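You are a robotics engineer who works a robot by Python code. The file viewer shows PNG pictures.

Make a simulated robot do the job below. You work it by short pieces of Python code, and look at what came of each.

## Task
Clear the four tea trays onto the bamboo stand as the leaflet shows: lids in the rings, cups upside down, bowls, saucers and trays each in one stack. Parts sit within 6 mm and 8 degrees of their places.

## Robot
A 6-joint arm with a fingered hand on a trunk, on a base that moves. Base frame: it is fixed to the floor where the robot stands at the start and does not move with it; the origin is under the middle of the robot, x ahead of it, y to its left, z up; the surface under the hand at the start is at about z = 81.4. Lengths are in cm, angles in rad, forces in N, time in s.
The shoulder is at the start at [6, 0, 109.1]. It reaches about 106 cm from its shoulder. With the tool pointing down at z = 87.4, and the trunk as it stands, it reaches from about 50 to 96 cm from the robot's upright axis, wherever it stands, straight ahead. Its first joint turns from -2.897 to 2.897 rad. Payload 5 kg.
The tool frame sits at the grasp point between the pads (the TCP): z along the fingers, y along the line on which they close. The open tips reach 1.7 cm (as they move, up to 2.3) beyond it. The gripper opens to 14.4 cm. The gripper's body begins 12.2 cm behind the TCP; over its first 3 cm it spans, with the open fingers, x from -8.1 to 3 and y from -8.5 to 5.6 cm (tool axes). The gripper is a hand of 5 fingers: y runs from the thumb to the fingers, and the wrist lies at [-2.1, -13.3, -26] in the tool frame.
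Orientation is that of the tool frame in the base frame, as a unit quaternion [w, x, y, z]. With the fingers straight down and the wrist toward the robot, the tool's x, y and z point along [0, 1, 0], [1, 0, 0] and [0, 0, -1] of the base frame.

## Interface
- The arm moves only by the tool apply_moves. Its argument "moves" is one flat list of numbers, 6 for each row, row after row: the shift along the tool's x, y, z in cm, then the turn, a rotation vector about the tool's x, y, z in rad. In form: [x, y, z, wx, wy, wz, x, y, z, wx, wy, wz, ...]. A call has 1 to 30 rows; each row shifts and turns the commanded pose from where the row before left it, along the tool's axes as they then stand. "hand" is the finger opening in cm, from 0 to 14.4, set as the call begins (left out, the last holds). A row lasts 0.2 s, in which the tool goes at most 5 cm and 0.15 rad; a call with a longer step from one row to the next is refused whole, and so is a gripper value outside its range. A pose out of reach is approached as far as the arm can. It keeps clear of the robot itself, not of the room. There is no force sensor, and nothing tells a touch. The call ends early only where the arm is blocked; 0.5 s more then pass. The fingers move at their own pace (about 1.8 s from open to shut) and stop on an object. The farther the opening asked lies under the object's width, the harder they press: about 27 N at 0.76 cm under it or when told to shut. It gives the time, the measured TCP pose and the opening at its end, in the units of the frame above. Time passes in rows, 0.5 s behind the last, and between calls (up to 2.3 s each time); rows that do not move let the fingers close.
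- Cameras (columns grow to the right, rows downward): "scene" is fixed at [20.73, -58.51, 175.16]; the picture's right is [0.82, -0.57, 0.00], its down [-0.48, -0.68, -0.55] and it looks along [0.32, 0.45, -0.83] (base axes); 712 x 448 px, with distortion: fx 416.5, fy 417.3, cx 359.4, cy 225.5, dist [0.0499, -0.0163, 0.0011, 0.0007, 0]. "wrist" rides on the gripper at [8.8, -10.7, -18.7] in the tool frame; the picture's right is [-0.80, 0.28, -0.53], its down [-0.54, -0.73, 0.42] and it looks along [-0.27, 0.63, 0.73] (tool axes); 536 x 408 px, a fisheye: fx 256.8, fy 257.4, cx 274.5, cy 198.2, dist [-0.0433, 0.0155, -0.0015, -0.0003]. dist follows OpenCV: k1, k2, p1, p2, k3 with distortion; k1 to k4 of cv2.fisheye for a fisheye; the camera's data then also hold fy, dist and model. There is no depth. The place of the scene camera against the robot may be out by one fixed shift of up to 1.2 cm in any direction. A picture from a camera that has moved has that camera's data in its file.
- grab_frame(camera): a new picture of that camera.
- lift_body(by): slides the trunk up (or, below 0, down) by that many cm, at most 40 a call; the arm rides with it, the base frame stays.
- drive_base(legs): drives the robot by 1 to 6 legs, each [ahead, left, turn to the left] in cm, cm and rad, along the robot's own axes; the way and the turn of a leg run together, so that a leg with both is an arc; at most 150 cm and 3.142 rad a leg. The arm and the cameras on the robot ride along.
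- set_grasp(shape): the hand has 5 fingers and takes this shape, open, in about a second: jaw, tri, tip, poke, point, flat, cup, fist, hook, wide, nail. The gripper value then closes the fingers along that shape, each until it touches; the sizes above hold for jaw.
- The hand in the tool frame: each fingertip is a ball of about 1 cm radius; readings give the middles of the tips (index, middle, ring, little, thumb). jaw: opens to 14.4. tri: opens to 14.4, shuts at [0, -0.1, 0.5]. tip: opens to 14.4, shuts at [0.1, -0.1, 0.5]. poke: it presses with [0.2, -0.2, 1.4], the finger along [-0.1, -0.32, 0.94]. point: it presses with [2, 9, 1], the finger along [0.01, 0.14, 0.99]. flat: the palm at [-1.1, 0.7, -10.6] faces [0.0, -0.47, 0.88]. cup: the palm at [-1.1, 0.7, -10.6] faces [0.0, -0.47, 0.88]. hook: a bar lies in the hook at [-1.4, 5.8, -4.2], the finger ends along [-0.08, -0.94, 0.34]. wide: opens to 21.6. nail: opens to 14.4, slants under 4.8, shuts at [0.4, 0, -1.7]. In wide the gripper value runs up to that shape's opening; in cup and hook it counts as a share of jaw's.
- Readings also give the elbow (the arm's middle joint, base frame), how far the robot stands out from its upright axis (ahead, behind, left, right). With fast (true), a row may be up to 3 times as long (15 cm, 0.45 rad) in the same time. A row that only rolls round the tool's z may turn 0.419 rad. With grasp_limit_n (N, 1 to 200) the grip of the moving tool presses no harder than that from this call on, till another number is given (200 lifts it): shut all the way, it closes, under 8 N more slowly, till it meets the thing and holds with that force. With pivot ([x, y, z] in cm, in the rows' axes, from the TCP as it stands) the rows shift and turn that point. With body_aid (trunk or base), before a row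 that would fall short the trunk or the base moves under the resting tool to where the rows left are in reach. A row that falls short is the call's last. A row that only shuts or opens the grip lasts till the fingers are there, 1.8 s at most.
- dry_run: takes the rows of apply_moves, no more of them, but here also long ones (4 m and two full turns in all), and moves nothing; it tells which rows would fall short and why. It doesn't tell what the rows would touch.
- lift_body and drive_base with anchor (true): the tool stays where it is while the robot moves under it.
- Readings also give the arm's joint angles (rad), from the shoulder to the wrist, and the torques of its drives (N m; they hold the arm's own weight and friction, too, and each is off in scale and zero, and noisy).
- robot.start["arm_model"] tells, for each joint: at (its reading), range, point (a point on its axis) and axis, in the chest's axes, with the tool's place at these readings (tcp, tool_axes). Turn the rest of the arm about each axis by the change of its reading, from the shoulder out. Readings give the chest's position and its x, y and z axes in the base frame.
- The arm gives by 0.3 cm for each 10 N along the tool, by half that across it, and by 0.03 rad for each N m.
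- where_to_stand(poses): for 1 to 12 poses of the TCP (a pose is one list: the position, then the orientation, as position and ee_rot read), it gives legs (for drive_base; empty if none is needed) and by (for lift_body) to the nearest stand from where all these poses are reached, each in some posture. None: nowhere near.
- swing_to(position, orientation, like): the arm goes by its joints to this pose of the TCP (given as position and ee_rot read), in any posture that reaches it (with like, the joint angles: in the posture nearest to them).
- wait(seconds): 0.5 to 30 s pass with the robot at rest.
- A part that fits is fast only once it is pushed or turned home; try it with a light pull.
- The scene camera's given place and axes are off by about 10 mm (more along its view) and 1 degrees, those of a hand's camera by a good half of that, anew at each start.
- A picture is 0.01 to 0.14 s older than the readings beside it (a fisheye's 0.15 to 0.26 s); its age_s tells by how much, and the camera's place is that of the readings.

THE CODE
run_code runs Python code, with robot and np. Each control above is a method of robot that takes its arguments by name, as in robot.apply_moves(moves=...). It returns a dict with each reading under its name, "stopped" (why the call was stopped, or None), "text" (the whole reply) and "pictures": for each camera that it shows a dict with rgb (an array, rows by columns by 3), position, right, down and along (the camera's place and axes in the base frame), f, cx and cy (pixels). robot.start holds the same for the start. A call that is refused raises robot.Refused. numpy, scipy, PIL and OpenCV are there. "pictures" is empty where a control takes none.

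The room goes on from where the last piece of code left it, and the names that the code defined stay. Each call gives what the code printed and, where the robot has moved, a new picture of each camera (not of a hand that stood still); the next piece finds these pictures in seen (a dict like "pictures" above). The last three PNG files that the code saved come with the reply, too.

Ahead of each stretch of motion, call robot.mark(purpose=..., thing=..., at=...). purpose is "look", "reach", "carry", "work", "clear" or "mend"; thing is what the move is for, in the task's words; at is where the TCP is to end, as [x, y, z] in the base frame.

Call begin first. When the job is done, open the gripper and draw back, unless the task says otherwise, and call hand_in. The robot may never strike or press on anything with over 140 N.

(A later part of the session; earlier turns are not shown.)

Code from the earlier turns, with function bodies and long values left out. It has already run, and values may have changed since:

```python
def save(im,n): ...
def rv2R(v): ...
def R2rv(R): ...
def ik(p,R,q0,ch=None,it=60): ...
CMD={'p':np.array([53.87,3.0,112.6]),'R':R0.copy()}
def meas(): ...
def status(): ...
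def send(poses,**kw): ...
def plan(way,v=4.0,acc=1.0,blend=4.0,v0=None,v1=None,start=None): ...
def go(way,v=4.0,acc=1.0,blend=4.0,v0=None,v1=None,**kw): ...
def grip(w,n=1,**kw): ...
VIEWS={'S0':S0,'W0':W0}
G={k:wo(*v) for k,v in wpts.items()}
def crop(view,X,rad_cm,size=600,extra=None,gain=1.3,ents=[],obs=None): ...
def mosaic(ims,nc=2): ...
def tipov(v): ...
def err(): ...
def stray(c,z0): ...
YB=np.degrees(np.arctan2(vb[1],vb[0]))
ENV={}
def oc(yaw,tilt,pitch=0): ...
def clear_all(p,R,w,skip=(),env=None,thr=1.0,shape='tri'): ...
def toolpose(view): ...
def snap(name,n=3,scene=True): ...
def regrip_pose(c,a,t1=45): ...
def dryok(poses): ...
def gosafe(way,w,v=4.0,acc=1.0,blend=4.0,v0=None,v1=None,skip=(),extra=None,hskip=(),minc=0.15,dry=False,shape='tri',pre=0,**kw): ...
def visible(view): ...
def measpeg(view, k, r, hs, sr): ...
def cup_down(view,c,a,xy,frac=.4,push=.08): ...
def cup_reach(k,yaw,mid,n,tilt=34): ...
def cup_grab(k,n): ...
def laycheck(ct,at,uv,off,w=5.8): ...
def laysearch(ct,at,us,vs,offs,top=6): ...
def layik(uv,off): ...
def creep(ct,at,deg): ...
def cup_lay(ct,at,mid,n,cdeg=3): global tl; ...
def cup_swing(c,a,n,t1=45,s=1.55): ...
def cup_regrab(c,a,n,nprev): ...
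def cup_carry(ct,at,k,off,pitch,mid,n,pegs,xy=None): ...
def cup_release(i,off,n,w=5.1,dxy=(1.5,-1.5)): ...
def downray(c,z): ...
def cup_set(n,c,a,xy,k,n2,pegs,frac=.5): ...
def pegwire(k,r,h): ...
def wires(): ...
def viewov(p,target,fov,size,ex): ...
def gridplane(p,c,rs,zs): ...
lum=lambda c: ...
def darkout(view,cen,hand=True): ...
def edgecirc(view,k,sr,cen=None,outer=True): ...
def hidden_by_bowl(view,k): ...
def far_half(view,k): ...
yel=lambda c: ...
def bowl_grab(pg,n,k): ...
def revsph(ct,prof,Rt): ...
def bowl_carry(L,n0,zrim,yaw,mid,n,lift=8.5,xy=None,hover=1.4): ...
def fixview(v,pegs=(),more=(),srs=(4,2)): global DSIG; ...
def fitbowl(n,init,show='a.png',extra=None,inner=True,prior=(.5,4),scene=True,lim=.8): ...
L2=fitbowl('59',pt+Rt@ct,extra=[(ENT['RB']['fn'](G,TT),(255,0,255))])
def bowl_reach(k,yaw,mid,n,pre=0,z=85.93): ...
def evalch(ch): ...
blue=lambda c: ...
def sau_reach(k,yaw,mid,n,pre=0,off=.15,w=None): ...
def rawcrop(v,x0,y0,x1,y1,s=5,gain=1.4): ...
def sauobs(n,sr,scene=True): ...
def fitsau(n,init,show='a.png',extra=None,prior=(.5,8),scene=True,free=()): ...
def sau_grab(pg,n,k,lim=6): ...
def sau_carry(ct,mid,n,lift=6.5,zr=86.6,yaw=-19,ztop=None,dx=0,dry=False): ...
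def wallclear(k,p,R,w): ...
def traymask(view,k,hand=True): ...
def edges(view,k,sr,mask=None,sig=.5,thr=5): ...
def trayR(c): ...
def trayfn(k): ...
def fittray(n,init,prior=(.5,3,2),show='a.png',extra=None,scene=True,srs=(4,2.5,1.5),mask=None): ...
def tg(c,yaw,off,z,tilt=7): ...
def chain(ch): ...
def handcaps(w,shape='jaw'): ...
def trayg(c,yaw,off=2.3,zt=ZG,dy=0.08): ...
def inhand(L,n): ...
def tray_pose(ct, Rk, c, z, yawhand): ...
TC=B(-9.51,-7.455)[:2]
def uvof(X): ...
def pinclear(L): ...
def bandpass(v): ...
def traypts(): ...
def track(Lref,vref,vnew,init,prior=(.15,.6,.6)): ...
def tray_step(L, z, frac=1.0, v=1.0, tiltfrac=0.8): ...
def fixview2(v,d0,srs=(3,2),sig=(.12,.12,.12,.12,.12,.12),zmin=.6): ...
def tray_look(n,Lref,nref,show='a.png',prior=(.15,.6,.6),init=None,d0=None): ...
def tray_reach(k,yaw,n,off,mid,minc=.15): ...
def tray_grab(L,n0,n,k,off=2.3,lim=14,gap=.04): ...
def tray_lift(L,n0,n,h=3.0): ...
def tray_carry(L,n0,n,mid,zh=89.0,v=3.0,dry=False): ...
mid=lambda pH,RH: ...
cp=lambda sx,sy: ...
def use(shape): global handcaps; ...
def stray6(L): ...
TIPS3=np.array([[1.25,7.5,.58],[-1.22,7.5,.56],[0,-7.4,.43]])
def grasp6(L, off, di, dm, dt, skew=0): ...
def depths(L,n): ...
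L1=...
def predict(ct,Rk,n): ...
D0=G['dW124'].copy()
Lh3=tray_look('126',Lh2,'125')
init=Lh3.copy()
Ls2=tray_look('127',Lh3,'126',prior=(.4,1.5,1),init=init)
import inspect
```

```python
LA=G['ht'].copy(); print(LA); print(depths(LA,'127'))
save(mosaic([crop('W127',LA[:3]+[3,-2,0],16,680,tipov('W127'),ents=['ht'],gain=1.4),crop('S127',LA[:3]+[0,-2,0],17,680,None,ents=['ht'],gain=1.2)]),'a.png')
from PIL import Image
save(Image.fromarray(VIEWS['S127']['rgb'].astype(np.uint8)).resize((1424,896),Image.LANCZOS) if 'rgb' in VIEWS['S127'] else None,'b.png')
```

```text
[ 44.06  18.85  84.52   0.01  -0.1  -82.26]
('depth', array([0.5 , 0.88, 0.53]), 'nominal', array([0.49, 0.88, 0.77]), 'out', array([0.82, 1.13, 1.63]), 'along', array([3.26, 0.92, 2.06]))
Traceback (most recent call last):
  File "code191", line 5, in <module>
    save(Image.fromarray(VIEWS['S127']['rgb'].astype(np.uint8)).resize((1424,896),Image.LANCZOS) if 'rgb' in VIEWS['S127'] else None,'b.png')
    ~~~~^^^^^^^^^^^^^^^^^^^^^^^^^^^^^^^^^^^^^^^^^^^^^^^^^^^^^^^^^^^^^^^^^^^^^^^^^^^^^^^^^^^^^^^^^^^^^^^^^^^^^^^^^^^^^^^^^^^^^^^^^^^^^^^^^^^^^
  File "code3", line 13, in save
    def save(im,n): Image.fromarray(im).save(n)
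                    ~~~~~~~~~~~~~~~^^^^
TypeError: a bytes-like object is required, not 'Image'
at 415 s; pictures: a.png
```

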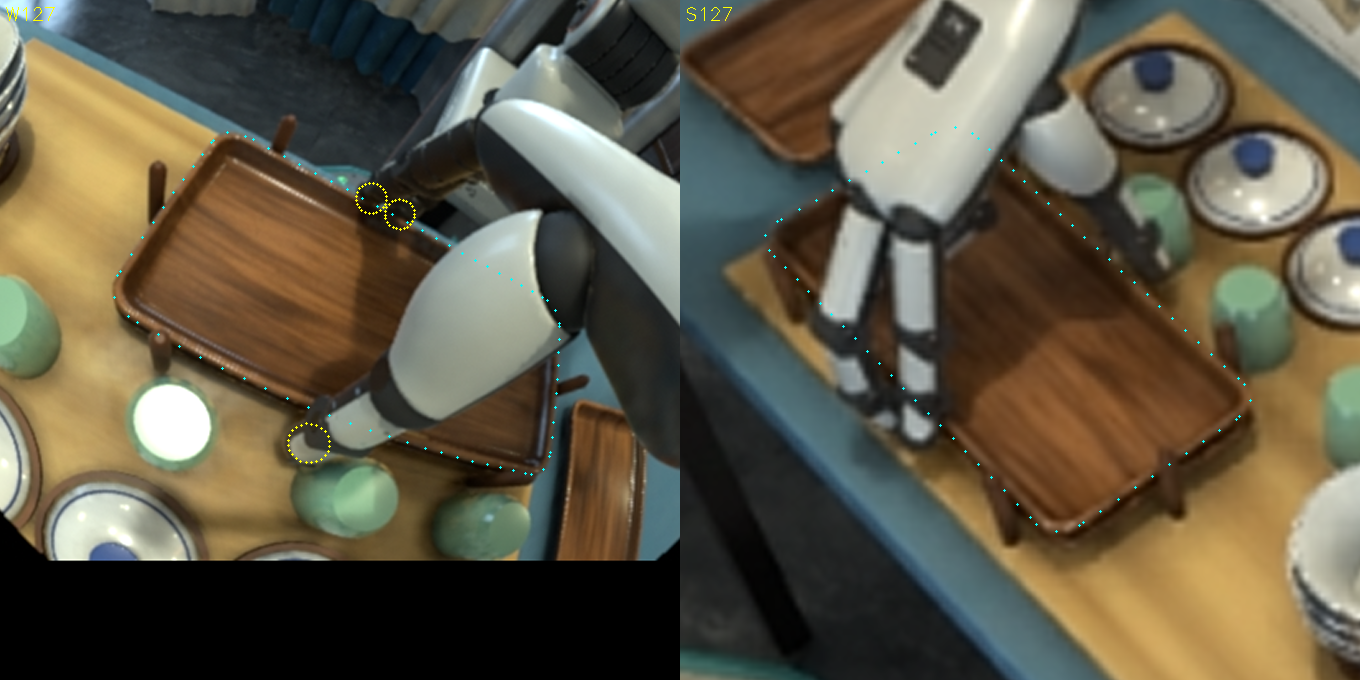

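```python
ENV['ts2']=stray(np.r_[TC,YB-90],82.8)
LL=np.r_[G['yL'][:2],81.73,0,0,G['yL'][2]]
for zs,nm in [(85.85,'3rd'),(87.2,'4th')]:
  for off in [0,.5,1.0,1.4,1.8,2.1]:
    for d in [(.3,.55,.55),(.45,.5,.55)]:
        p,R,x=grasp6(LL,off,*d); ct=R.T@(LL[:3]-p); Rk=R.T@trayR(LL)
        ps,Rs=tray_pose(ct,Rk,TC,zs,-172.2)
        print(nm,off,d,np.round(x,1),'seat',ps,[ (a,b) for a,b,c in clear_all(ps,Rs,12.9,skip=('ts1','ts2'))],[ (a,b) for a,b,c in clear_all(ps,Rs,14.4,skip=('ts1','ts2'))])
```

```text
3rd 0 (0.3, 0.55, 0.55) [ 6.3 -1.   0. ] seat [44.07 18.78 85.86] [(-0.15, 'cup2')] [(-0.73, 'cup2'), (0.46, 'P2')]
3rd 0 (0.45, 0.5, 0.55) [ 1.6 -0.8 -0. ] seat [44.08 18.74 85.84] [(-0.12, 'cup2')] [(-0.71, 'cup2'), (0.46, 'P2')]
3rd 0.5 (0.3, 0.55, 0.55) [ 6.3 -1.   0. ] seat [44.14 18.28 85.86] [(0.06, 'cup2')] [(-0.45, 'cup2'), (0.69, 'P2')]
3rd 0.5 (0.45, 0.5, 0.55) [ 1.6 -0.8 -0. ] seat [44.15 18.25 85.84] [(0.1, 'cup2')] [(-0.42, 'cup2'), (0.69, 'P2')]
3rd 1.0 (0.3, 0.55, 0.55) [ 6.3 -1.   0. ] seat [44.21 17.79 85.86] [(0.33, 'cup2')] [(-0.13, 'cup2'), (0.99, 'P2')]
3rd 1.0 (0.45, 0.5, 0.55) [ 1.6 -0.8 -0. ] seat [44.21 17.75 85.84] [(0.39, 'cup2')] [(-0.08, 'cup2'), (0.99, 'P2')]
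3rd 1.4 (0.3, 0.55, 0.55) [ 6.3 -1.   0. ] seat [44.26 17.39 85.86] [(0.59, 'cup2')] [(0.16, 'cup2')]
3rd 1.4 (0.45, 0.5, 0.55) [ 1.6 -0.8 -0. ] seat [44.27 17.36 85.84] [(0.65, 'cup2')] [(0.23, 'cup2')]
3rd 1.8 (0.3, 0.55, 0.55) [ 6.3 -1.   0. ] seat [44.32 16.99 85.86] [(0.87, 'cup2')] [(0.48, 'cup2')]
3rd 1.8 (0.45, 0.5, 0.55) [ 1.6 -0.8 -0. ] seat [44.32 16.96 85.84] [(0.94, 'cup2')] [(0.55, 'cup2')]
3rd 2.1 (0.3, 0.55, 0.55) [ 6.3 -1.   0. ] seat [44.36 16.7  85.86] [] [(0.73, 'cup2')]
3rd 2.1 (0.45, 0.5, 0.55) [ 1.6 -0.8 -0. ] seat [44.36 16.66 85.84] [] [(0.8, 'cup2')]
4th 0 (0.3, 0.55, 0.55) [ 6.3 -1.   0. ] seat [44.07 18.78 87.21] [(0.26, 'cup2')] [(-0.26, 'cup2')]
4th 0 (0.45, 0.5, 0.55) [ 1.6 -0.8 -0. ] seat [44.08 18.74 87.19] [(0.26, 'cup2')] [(-0.26, 'cup2')]
4th 0.5 (0.3, 0.55, 0.55) [ 6.3 -1.   0. ] seat [44.14 18.28 87.21] [(0.46, 'cup2')] [(-0.07, 'cup2')]
4th 0.5 (0.45, 0.5, 0.55) [ 1.6 -0.8 -0. ] seat [44.15 18.25 87.19] [(0.45, 'cup2')] [(-0.07, 'cup2')]
4th 1.0 (0.3, 0.55, 0.55) [ 6.3 -1.   0. ] seat [44.21 17.79 87.21] [(0.71, 'cup2')] [(0.21, 'cup2')]
4th 1.0 (0.45, 0.5, 0.55) [ 1.6 -0.8 -0. ] seat [44.21 17.75 87.19] [(0.71, 'cup2')] [(0.2, 'cup2')]
4th 1.4 (0.3, 0.55, 0.55) [ 6.3 -1.   0. ] seat [44.26 17.39 87.21] [(0.95, 'cup2')] [(0.47, 'cup2')]
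4th 1.4 (0.45, 0.5, 0.55) [ 1.6 -0.8 -0. ] seat [44.27 17.36 87.19] [(0.95, 'cup2')] [(0.47, 'cup2')]
4th 1.8 (0.3, 0.55, 0.55) [ 6.3 -1.   0. ] seat [44.32 16.99 87.21] [] [(0.77, 'cup2')]
4th 1.8 (0.45, 0.5, 0.55) [ 1.6 -0.8 -0. ] seat [44.32 16.96 87.19] [] [(0.77, 'cup2')]
4th 2.1 (0.3, 0.55, 0.55) [ 6.3 -1.   0. ] seat [44.36 16.7  87.21] [] []
4th 2.1 (0.45, 0.5, 0.55) [ 1.6 -0.8 -0. ] seat [44.36 16.66 87.19] [] []
at 415 s; pictures: none, as the robot has not moved
```

```python
pG,RG,x=grasp6(LL,1.6,.3,.55,.55); print(pG,x)
p0=CMD['p'].copy(); nrm=-np.array([np.cos(np.radians(YB)),np.sin(np.radians(YB)),0])
p1=p0+nrm*.35+[0,0,.15]
way=[(p1,None,.2),(p1+[0,0,3.0],None,1.0),(p1+[1,4,7.5],None,3),(pG+[-1.0,-4,9.5],RG,3),(pG+[0,0,3.0],RG)]
poses,Q=gosafe(way,14.4,v=3.5,acc=.6,skip=('ts1','ts2'),dry=True,pre=1)
for i,(p,R) in enumerate(poses): print(i,p,clear_all(p,R,14.4,thr=1.5))
print(Q[-1])
```

```text
[53.96 47.04 81.74] (np.float64(6.2737523918361955), np.float64(-1.009461692129662), np.float64(0.007728084164031834))
rows 25 err 0.000 min|q5| 1.51 dq [0.07 0.05 0.03 0.03 0.08 0.05] margin [2.2  1.59 0.62 1.72 0.7  0.55] qend [-0.66  0.28  1.92 -1.1   1.51  1.95]
clear [0.23, 0.45, 0.73, 1.02, 1.63, 3.55, 4.46, 4.68, 4.2, 4.12, 4.36, 5.31, 6.71, 5.86, 4.53, 3.57, 3.2, 3.07, 3.66, 4.04, 3.74, 3.91, 2.63, 1.97, 1.75] (0.23, 'cup2', 'thumb')
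0 [44.77 16.63 84.35] [(0.19, 'ts2', 'index'), (0.23, 'cup2', 'thumb'), (0.29, 'ts1', 'middle'), (1.24, 'board', 'middle'), (1.34, 'P2', 'thumb')]
1 [44.43 16.59 84.66] [(0.45, 'cup2', 'thumb'), (0.51, 'ts2', 'index'), (0.73, 'ts1', 'middle')]
2 [44.43 16.59 85.73] [(0.62, 'ts2', 'middle'), (0.73, 'cup2', 'thumb'), (1.43, 'ts1', 'middle')]
3 [44.46 16.73 87.37] [(1.02, 'cup2', 'thumb')]
4 [44.79 18.04 89.14] []
5 [45.29 19.99 91.11] []
6 [45.95 22.16 91.95] []
7 [46.47 23.7  91.9 ] []
8 [46.99 25.25 91.85] []
9 [47.51 26.8  91.79] []
10 [48.03 28.34 91.74] []
11 [48.55 29.89 91.69] []
12 [49.06 31.43 91.63] []
13 [49.58 32.98 91.58] []
14 [50.1  34.53 91.53] []
15 [50.62 36.07 91.48] []
16 [51.14 37.62 91.42] []
17 [51.66 39.17 91.37] []
18 [52.18 40.71 91.32] []
19 [52.7  42.3  91.13] []
20 [53.24 44.18 89.34] []
21 [53.54 45.37 87.46] []
22 [53.75 46.23 86.06] []
23 [53.89 46.78 85.15] []
24 [53.96 47.04 84.74] []
[-0.66  0.28  1.92 -1.1   1.51  1.95]
at 415 s; pictures: scene, wrist
```

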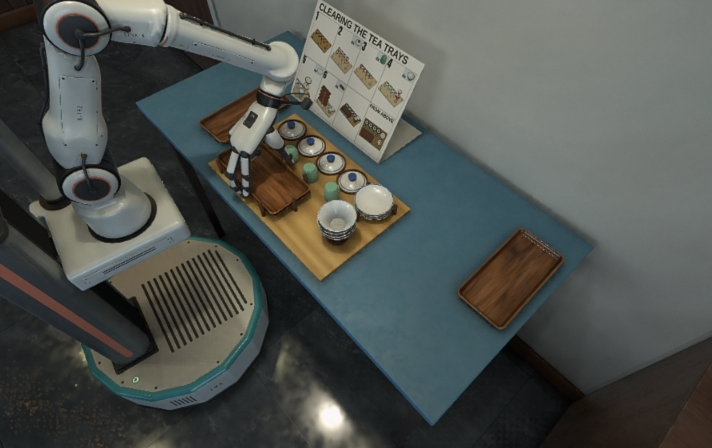

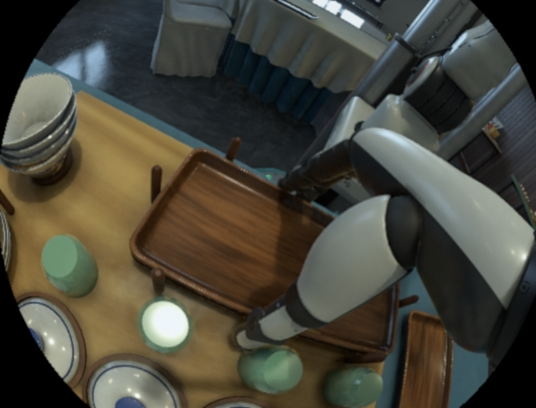

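```python
robot.mark(purpose='clear',thing='tea tray',at=[44.4,16.6,87.5])
p1=p0+nrm*.35
send([(p1,CMD['R'].copy()),(p1+[0,0,.15],CMD['R'].copy()),(p1+[0,0,.8],CMD['R'].copy()),(p1+[0,0,1.9],CMD['R'].copy()),(p1+[0,0,3.2],CMD['R'].copy())],hand=14.4)
snap('128',3)
save(mosaic([crop('W128',LA[:3]+[3,-2,0],16,680,tipov('W128'),ents=['ht'],gain=1.4),crop('S128',LA[:3]+[0,-2,0],17,680,None,ents=['ht'],gain=1.2)]),'a.png')
```

```text
t 416.4 pos [44.54 16.67 87.55] err [ 0.11  0.08 -0.  ] roterr deg [ 0.69 -0.07 -0.22] open 14.3 stopped None ch [1.86, 29.55, 97.97]
  tips [[1.17, 8.03, 0.5], [-1.18, 8.2, 0.6], [-3.55, -0.94, -7.95], [-5.24, -1.18, -8.85], [0.0, -8.23, 0.24]] q [0.094, 0.253, 0.0, 1.878, -0.934, 1.998, 2.377] tau [0.52, -15.17, -0.77, -8.84, -0.71, 1.41, -0.05]
at 416 s; pictures: scene, wrist, a.png
```

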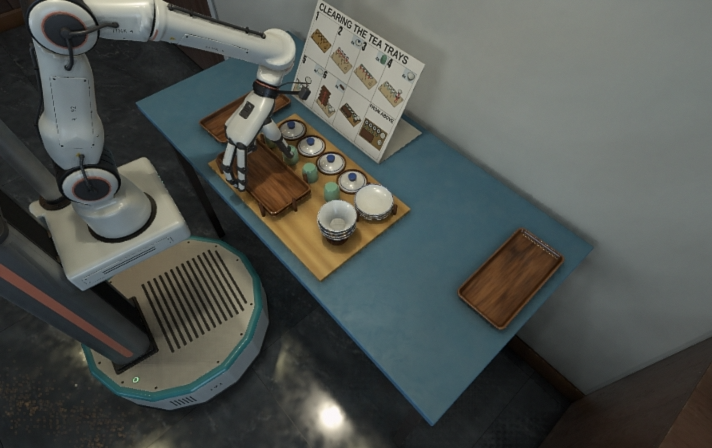

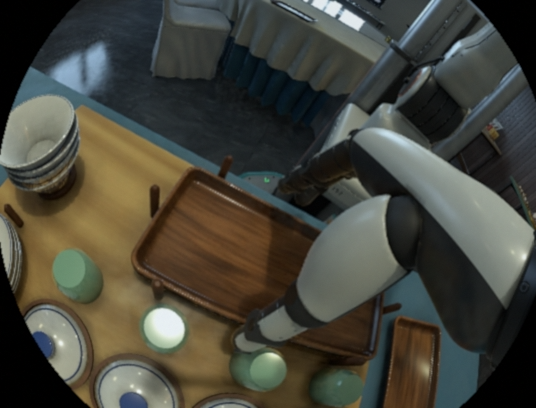

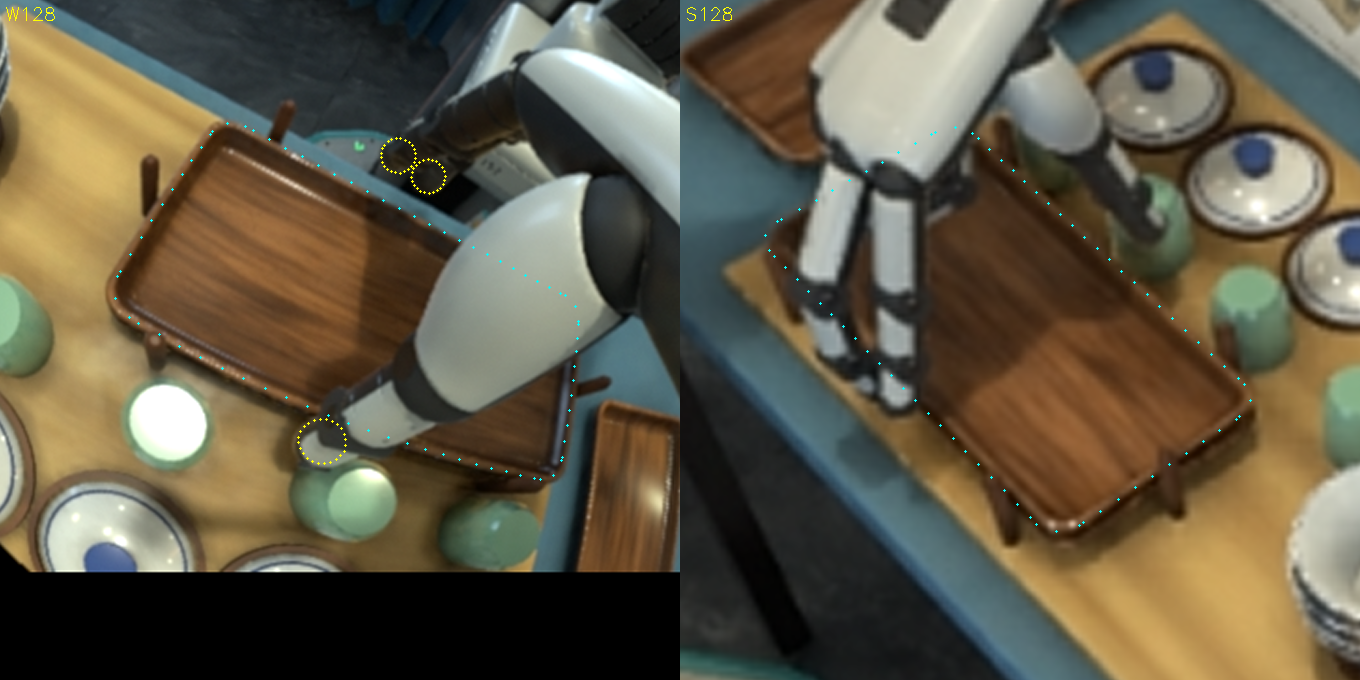

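```python
fixview2('W128',D0); La=track(LA,'W127','W128',LA.copy()); print(La-LA)
robot.mark(purpose='reach',thing='tea tray',at=[float(c) for c in pG])
p1=CMD['p'].copy()
way=[(p1+[0.3,1.0,2.5],None,2),(p1+[2,7,4.5],slerpR(CMD['R'],RG,.25) if 'slerpR' in globals() else rv2R(R2rv(RG@CMD['R'].T)*.25)@CMD['R'],3),(pG+[-1.0,-3.5,9.0],RG,3),(pG+[0,0,3.0],RG)]
gosafe(way,14.4,v=3.5,acc=.6,minc=.8)
snap('129',4); G['dW129']=D0.copy()
fixview2('W129',D0)
L=fittray('129',LL,prior=(.5,.5,2))
```

```text
W128 [-0.    0.1   0.39  0.01  0.27 -0.05] tool shift [-0.23  0.17 -0.3 ] rms 0.58 [('T3', 7), ('L3', 24), ('L4', 21)]
track W127 W128 [ 44.17  18.92  84.77   0.21  -0.54 -82.03] change [ 0.11  0.06  0.25  0.21 -0.44  0.23] ncc 0.93 4067
[ 0.11  0.06  0.25  0.21 -0.44  0.23]
rows 22 err 0.000 min|q5| 1.52 dq [0.06 0.05 0.01 0.03 0.06 0.05] margin [2.2  1.6  0.62 1.73 0.77 0.62] qend [-0.66  0.28  1.92 -1.1   1.52  1.95]
clear [1.32, 1.82, 2.64, 2.99, 3.43, 4.59, 4.28, 4.23, 4.25, 5.18, 6.74, 5.58, 4.03, 3.09, 2.71, 3.14, 3.73, 3.78, 3.97, 2.66, 1.98, 1.75] (1.32, 'cup2', 'thumb')
t 421.9 pos [53.97 47.03 84.89] err [ 0.01 -0.01  0.15] roterr deg [0.41 0.07 0.08] open 14.3 stopped None ch [2.02, 29.63, 97.92]
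  tips [[1.17, 8.03, 0.5], [-1.18, 8.2, 0.6], [-3.55, -0.94, -7.95], [-5.24, -1.18, -8.85], [0.0, -8.23, 0.24]] q [-0.656, 0.272, 0.0, 1.918, -1.098, 1.51, 1.941] tau [0.61, -18.15, -0.42, -9.44, -1.51, 0.49, -0.11]
W129 [ 0.11 -0.14  0.08 -0.14  0.19  0.11] tool shift [-0.09 -0.17  0.07] rms 0.42 [('T2', 1), ('C1C2', 24), ('C2C3', 1)]
S129 36 rms 0.22; W129 46 rms 0.21; 
tray [52.43 46.46 81.86  0.32 -0.   10.47] [0.02 0.01 0.03 0.22 0.14 0.1 ] in tool [-1.86  0.1   2.89] long axis in tool [0.99 0.   0.11] normal in tool [ 0.11  0.02 -0.99] [('W129', 46), ('S129', 36)]
at 422 s; pictures: scene, wrist, a.png
```

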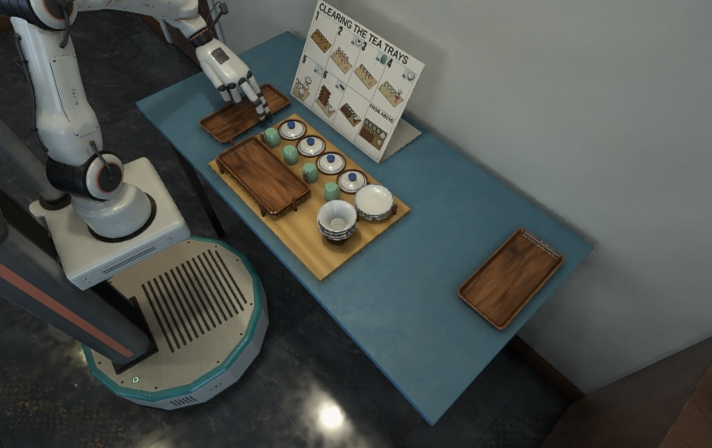

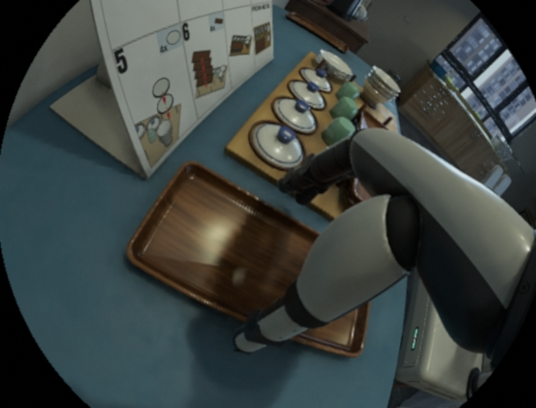

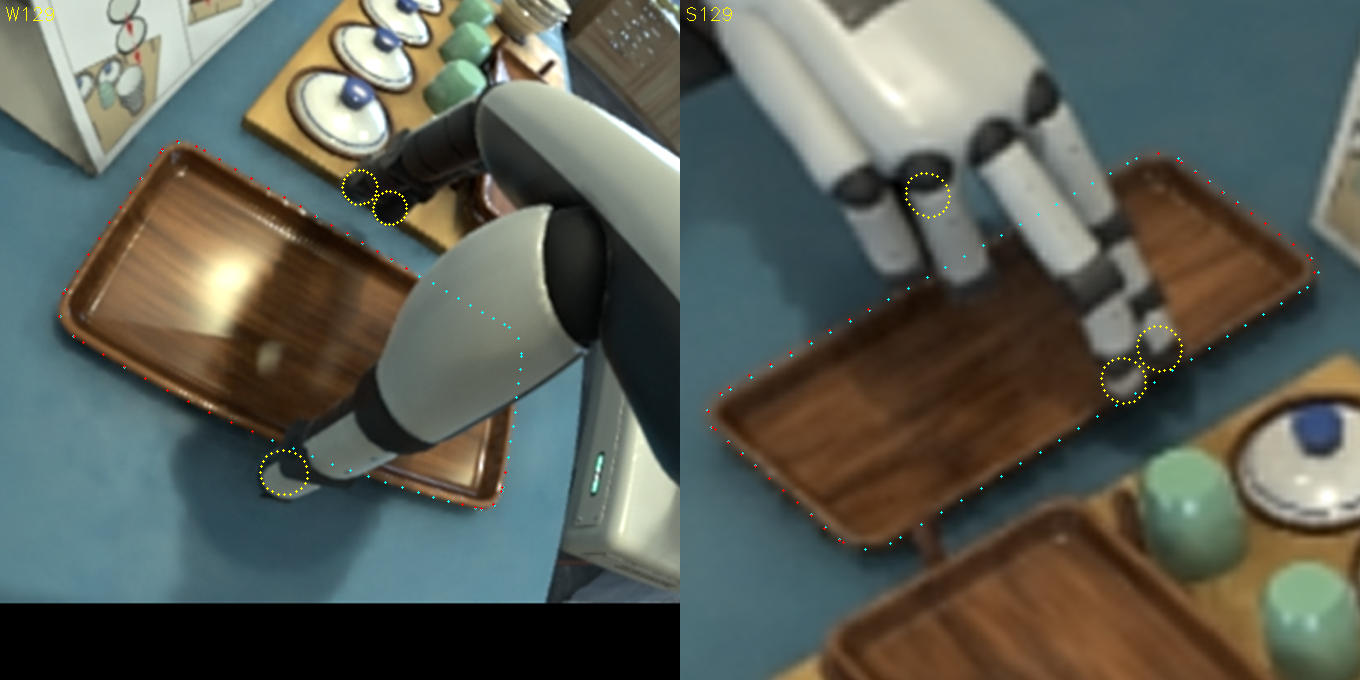

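```python
Lw=fittray('129',L,prior=(.5,.3,2),scene=False,show=None)
pm,Rm=toolpose('W129')
for LX in (L,Lw):
    L0=LX.copy(); L0[3:5]=0
    p,R,_=grasp6(L0,1.6,.3,.55,.55); d=p-pm; dR=R@Rm.T
    print(p,d,np.degrees(R2rv(dR)),CMD['p']+d)
print(depths(Lw,'129'))
```

```text
W129 46 rms 0.15; 
tray [52.44 46.44 81.82  0.24 -0.07 10.54] [0.02 0.02 0.03 0.23 0.18 0.11] in tool [-1.85  0.13  2.93] long axis in tool [ 0.99 -0.    0.11] normal in tool [ 0.11  0.01 -0.99] [('W129', 46)]
[53.96 46.73 81.87] [ 0.05 -0.15 -3.07] [-0.39 -0.18 -0.07] [54.   46.89 81.67]
[53.97 46.71 81.83] [ 0.06 -0.17 -3.11] [-0.39 -0.18  0.  ] [54.02 46.87 81.63]
('depth', array([-2.85, -2.51, -2.75]), 'nominal', array([-2.77, -2.53, -2.58]), 'out', array([1.2 , 1.38, 1.74]), 'along', array([2.75, 0.42, 1.56]))
at 422 s; pictures: none, as the robot has not moved
```

```python
L0=Lw.copy(); L0[3:5]=0
p,R,_=grasp6(L0,1.6,.3,.55,.55); d=p-pm; dR=R@Rm.T
pn=CMD['p']+d; Rn=dR@CMD['R']
gosafe([(pn+[0,0,1.8],Rn,.4),(pn,Rn)],14.4,v=1.4,acc=.45,skip=('yL',),minc=0.0)
snap('130',4); G['dW130']=G['dW129'].copy()
L1=track(Lw,'W129','W130',Lw.copy(),prior=(.3,.6,.6)); print(depths(L1,'130'))
L2=fittray('130',L1,prior=(.3,.4,1),scene=False,srs=(2.5,1.5)); print(depths(L2,'130'))
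```

```text
rows 5 err 0.000 min|q5| 1.45 dq [0.01 0.02 0.01 0.01 0.02 0.02] margin [2.2  1.74 0.62 1.76 1.35 0.98] qend [-0.66  0.32  1.95 -1.1   1.45  2.02]
clear [2.48, 1.86, 0.83, 0.1, -0.22] (-0.22, 'table', 'thumb')
Traceback (most recent call last):
  File "code197", line 5, in <module>
    gosafe([(pn+[0,0,1.8],Rn,.4),(pn,Rn)],14.4,v=1.4,acc=.45,skip=('yL',),minc=0.0)
    ~~~~~~^^^^^^^^^^^^^^^^^^^^^^^^^^^^^^^^^^^^^^^^^^^^^^^^^^^^^^^^^^^^^^^^^^^^^^^^^
  File "code55", line 12, in gosafe
    assert e<0.01 and dq.max()<0.35 and c[0]>minc and ok,'bad path'
           ^^^^^^^^^^^^^^^^^^^^^^^^^^^^^^^^^^^^^^^^^^^^^
AssertionError: bad path
at 422 s; pictures: scene, wrist
```

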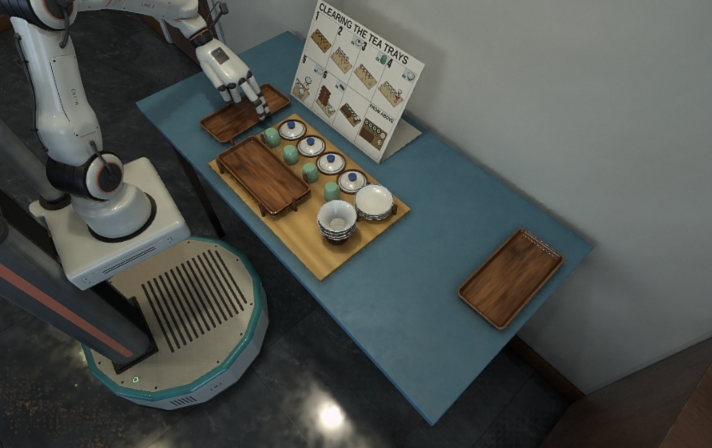

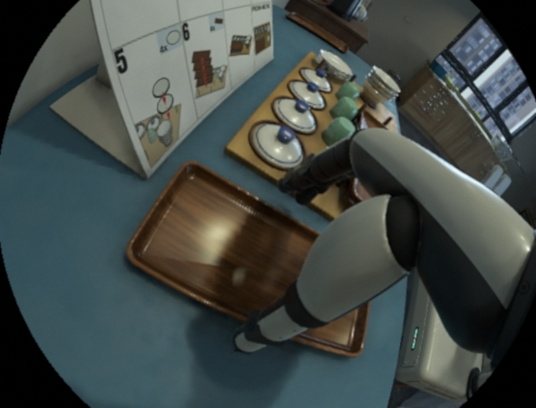

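```python
p,R,_=grasp6(L0,1.6,.3,.53,.48); d=p-pm; dR=R@Rm.T
pn=CMD['p']+d; Rn=dR@CMD['R']; print(pn,clear_all(p,R,14.4),clear_all(p,R,12.9))
gosafe([(pn+[0,0,1.8],Rn,.4),(pn,Rn)],14.4,v=1.4,acc=.45,skip=('yL','table'),minc=0.0)
snap('130',4); G['dW130']=G['dW129'].copy()
L1=track(Lw,'W129','W130',Lw.copy(),prior=(.3,.6,.6)); print(depths(L1,'130'))
L2=fittray('130',L1,prior=(.3,.4,1),scene=False,srs=(2.5,1.5)); print(depths(L2,'130'))
```

```text
[54.02 46.87 81.67] [(0.11, 'table', 'thumb'), (0.31, 'yL', 'thumb'), (0.95, 'board', 'middle')] [(-0.39, 'yL', 'thumb'), (0.12, 'table', 'thumb')]
rows 5 err 0.000 min|q5| 1.45 dq [0.01 0.02 0.01 0.   0.02 0.02] margin [2.2  1.74 0.63 1.76 1.35 0.99] qend [-0.66  0.32  1.94 -1.09  1.45  2.01]
clear [2.48, 1.96, 1.46, 1.16, 1.05] (1.05, 'board', 'middle')
t 423.2 pos [54.17 46.96 81.91] err [0.15 0.09 0.24] roterr deg [0.05 0.16 0.04] open 14.3 stopped None ch [2.02, 29.64, 97.92]
  tips [[1.17, 8.03, 0.5], [-1.18, 8.2, 0.6], [-3.55, -0.94, -7.95], [-5.24, -1.18, -8.85], [0.0, -8.23, 0.24]] q [-0.656, 0.323, 0.0, 1.934, -1.091, 1.456, 2.0] tau [0.87, -18.24, -0.67, -8.63, -1.41, 0.5, 0.0]
track W129 W130 [52.59 46.58 81.7   0.22 -0.09 10.57] change [ 0.15  0.14 -0.12 -0.02 -0.01  0.03] ncc 0.87 4232
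('depth', array([-0.07,  0.25,  0.16]), 'nominal', array([0.01, 0.23, 0.33]), 'out', array([1.46, 1.64, 1.48]), 'along', array([2.72, 0.39, 1.55]))
W130 48 rms 0.15; 
tray [52.58 46.58 81.68  0.26 -0.13 10.54] [0.02 0.01 0.03 0.27 0.19 0.1 ] in tool [-1.55 -0.09  0.15] long axis in tool [ 1.  -0.   0.1] normal in tool [ 0.1   0.02 -1.  ] [('W130', 48)]
('depth', array([-0.1 ,  0.22,  0.13]), 'nominal', array([-0.02,  0.2 ,  0.3 ]), 'out', array([1.46, 1.63, 1.48]), 'along', array([2.73, 0.4 , 1.56]))
at 423 s; pictures: scene, wrist, a.png
```

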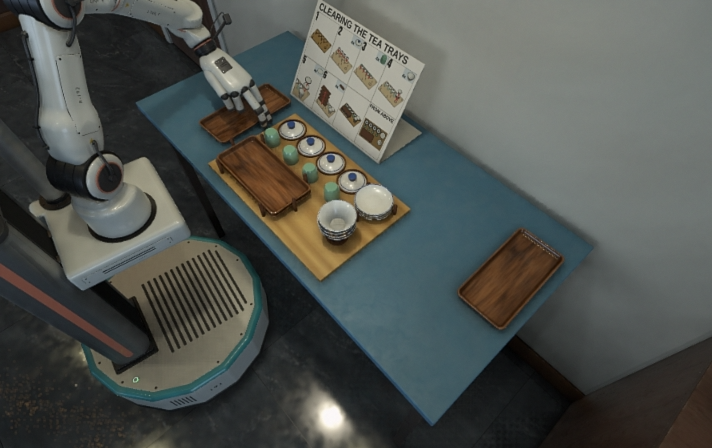

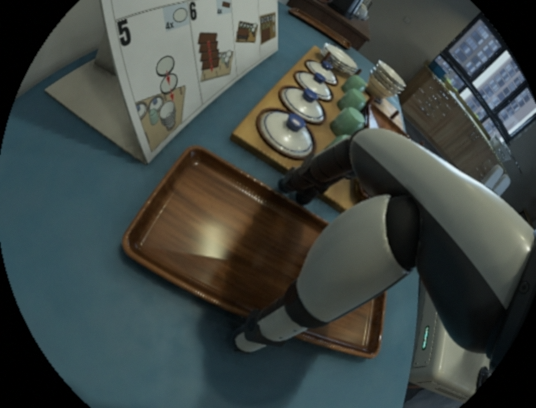

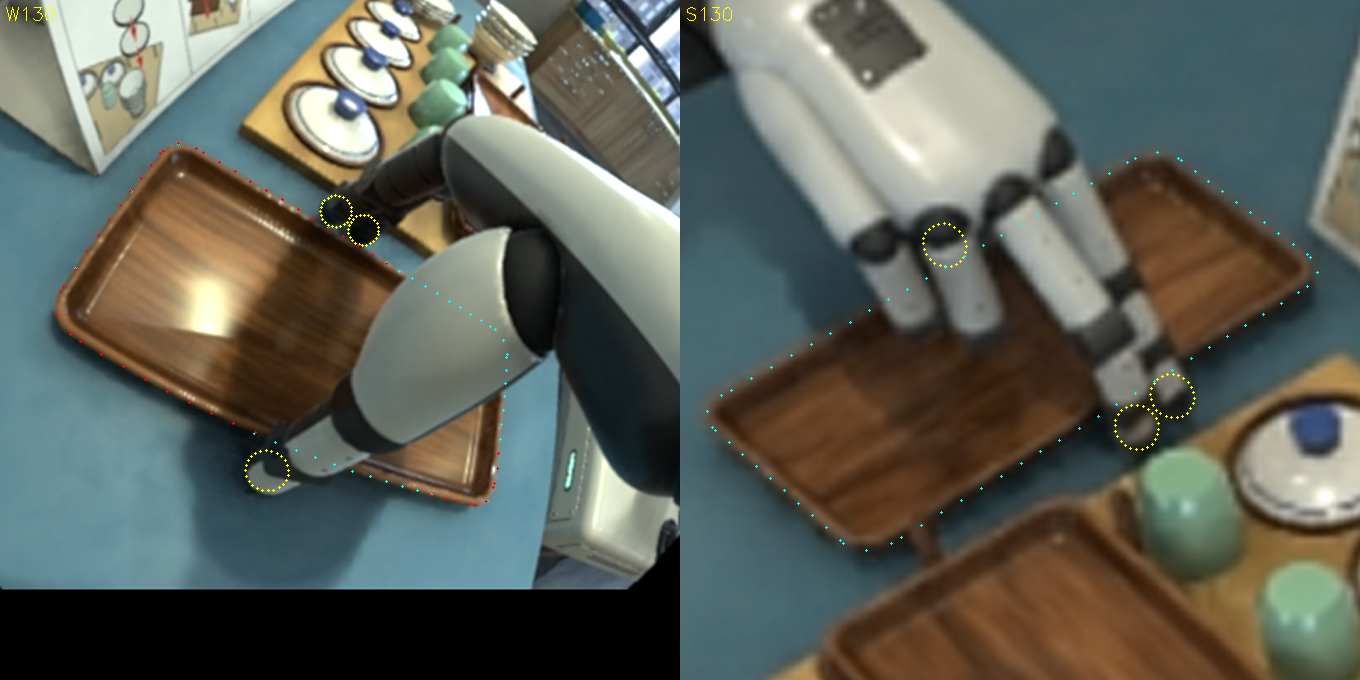

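```python
Lm=(L1+L2)/2; pm,Rm=toolpose('W130')
p,R,_=grasp6(Lm,1.6,.3,.55,.52); d=p-pm; dR=R@Rm.T; print(d,np.degrees(R2rv(dR)))
pn=CMD['p']+d*[0,0,1]; Rn=dR@CMD['R']
send([(pn,Rn)])
snap('131',4); G['dW131']=G['dW129'].copy()
L1=track(Lm,'W130','W131',Lm.copy(),prior=(.3,.6,.6)); print(depths(L1,'131'))
```

```text
[ 0.02  0.07 -0.26] [ 0.56 -0.65  0.09]
t 423.7 pos [54.2  46.91 81.74] err [0.18 0.04 0.33] roterr deg [ 0.02  0.17 -0.13] open 14.3 stopped None ch [1.99, 29.63, 97.93]
  tips [[1.17, 8.03, 0.5], [-1.18, 8.2, 0.6], [-3.55, -0.94, -7.95], [-5.24, -1.18, -8.85], [0.0, -8.23, 0.24]] q [-0.656, 0.319, 0.0, 1.941, -1.089, 1.44, 2.019] tau [0.55, -15.88, -0.89, -7.4, -1.07, 0.35, -0.15]
track W130 W131 [52.6  46.5  81.68  0.22 -0.28 10.33] change [ 0.02 -0.08 -0.01 -0.02 -0.17 -0.22] ncc 0.93 4168
('depth', array([0.12, 0.46, 0.25]), 'nominal', array([0.2 , 0.44, 0.42]), 'out', array([1.41, 1.59, 1.53]), 'along', array([2.75, 0.43, 1.54]))
at 424 s; pictures: scene, wrist
```

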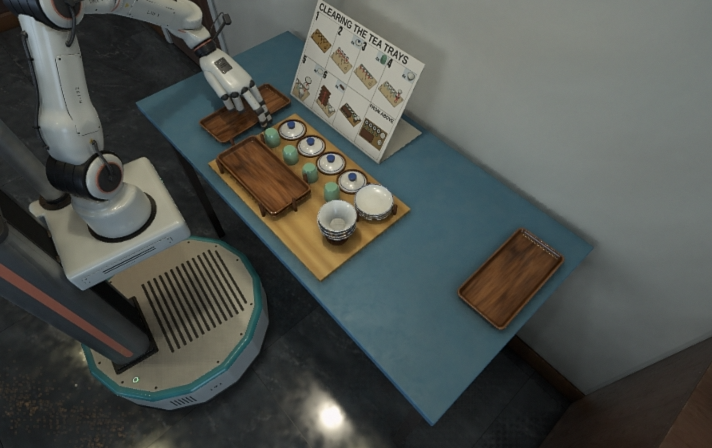

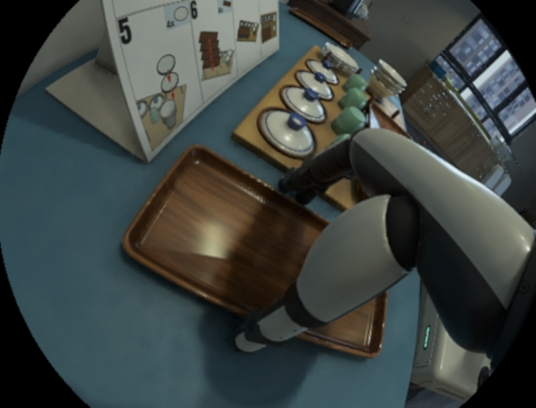

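```python
Rk=trayR(L1); pm,Rm=toolpose('W131')
th=CMD['p']+CMD['R']@TIPS3[2]; ax=Rk[:,0]
best=None
for s in (1,-1):
    dR=rv2R(ax*s*np.radians(.5)); pn=th+dR@(CMD['p']-th); Rn=dR@CMD['R']
    dz=((pn+TIPS3@Rn.T)-(CMD['p']+TIPS3@CMD['R'].T))[:,2]
    if dz[0]<0: best=(pn,Rn,dz)
print(best[2])
send([best[:2]]*4,hand=0.0,grasp_limit_n=18)
snap('132',4); G['dW132']=G['dW129'].copy()
L3=track(L1,'W131','W132',L1.copy(),prior=(.3,1,1)); print(depths(L3,'132'))
G['ht']=L3.copy()
save(mosaic([crop('W132',L3[:3],17,680,tipov('W132'),ents=['ht'],gain=1.6),crop('S132',L3[:3],16,680,None,ents=['ht'],gain=1.2)]),'a.png')
```

```text
[-0.13 -0.13 -0.  ]
t 424.6 pos [54.07 46.71 81.62] err [ 0.05 -0.15  0.27] roterr deg [-0.59  0.07 -0.14] open 13.5 stopped None ch [2.0, 29.62, 97.92]
  tips [[1.17, 8.03, 0.5], [-1.2, 7.76, 0.53], [-3.55, -0.94, -7.95], [-5.24, -1.18, -8.85], [-0.05, -7.92, 0.44]] q [-0.656, 0.318, 0.0, 1.944, -1.091, 1.438, 2.019] tau [-0.1, -15.85, -0.72, -7.74, -0.64, 0.0, -0.08]
track W131 W132 [52.44 46.38 81.71  0.27 -0.12 10.61] change [-0.16 -0.12  0.03  0.05  0.16  0.27] ncc 0.94 4170
('depth', array([0.26, 0.56, 0.65]), 'nominal', array([0.34, 0.59, 0.62]), 'out', array([1.47, 1.2 , 1.16]), 'along', array([2.77, 0.42, 1.61]))
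at 425 s; pictures: scene, wrist, a.png
```

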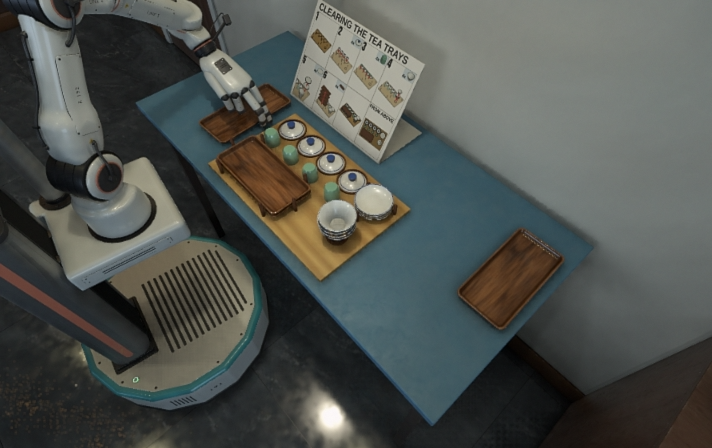

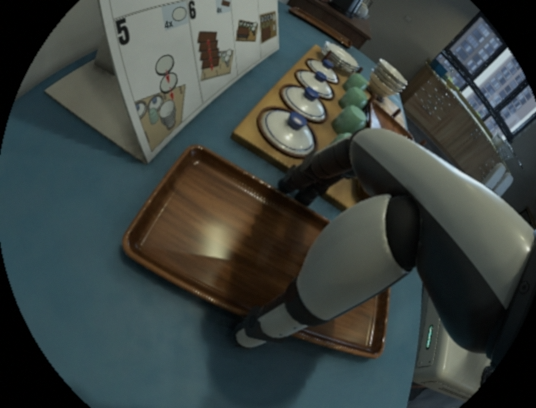

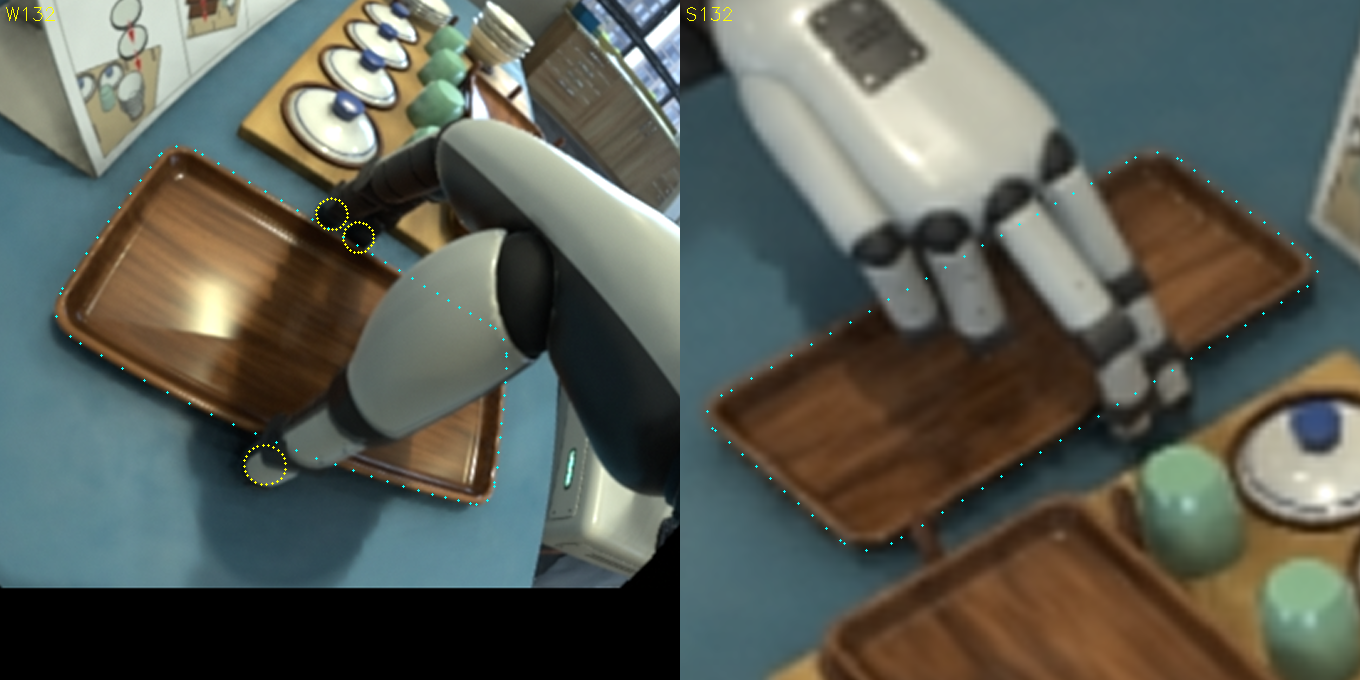

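```python
r=robot.grab_frame(camera='wrist'); print([k for k in r.keys()]); print(r['text'][:900])
```

```text
['stopped', 'text', 'taken', 'pictures']
taken
at 425 s; pictures: none, as the robot has not moved
```

```python
grip(0.0,1,grasp_limit_n=18)
snap('132',4); G['dW132']=G['dW129'].copy()
L3=track(L1,'W131','W132',L1.copy(),prior=(.3,1,1)); print(depths(L3,'132'))
G['ht']=L3.copy()
save(mosaic([crop('W132',L3[:3],17,680,tipov('W132'),ents=['ht'],gain=1.6),crop('S132',L3[:3],16,680,None,ents=['ht'],gain=1.2)]),'a.png')
```

```text
t 425.3 pos [54.11 46.69 81.63] err [ 0.09 -0.17  0.28] roterr deg [-0.82  0.05 -0.04] open 13.36 stopped None ch [2.0, 29.62, 97.92]
  tips [[1.17, 8.03, 0.5], [-1.28, 7.49, 0.49], [-3.55, -0.94, -7.95], [-5.24, -1.18, -8.85], [-0.05, -7.92, 0.44]] q [-0.656, 0.319, 0.0, 1.944, -1.094, 1.44, 2.019] tau [-0.21, -15.58, -1.27, -7.43, -0.36, 0.09, -0.07]
track W131 W132 [52.46 46.41 81.7   0.25 -0.1  10.62] change [-0.15 -0.09  0.02  0.03  0.18  0.29] ncc 0.93 4170
('depth', array([0.22, 0.49, 0.65]), 'nominal', array([0.3 , 0.55, 0.62]), 'out', array([1.51, 0.97, 1.11]), 'along', array([2.79, 0.36, 1.61]))
at 425 s; pictures: scene, wrist, a.png
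```

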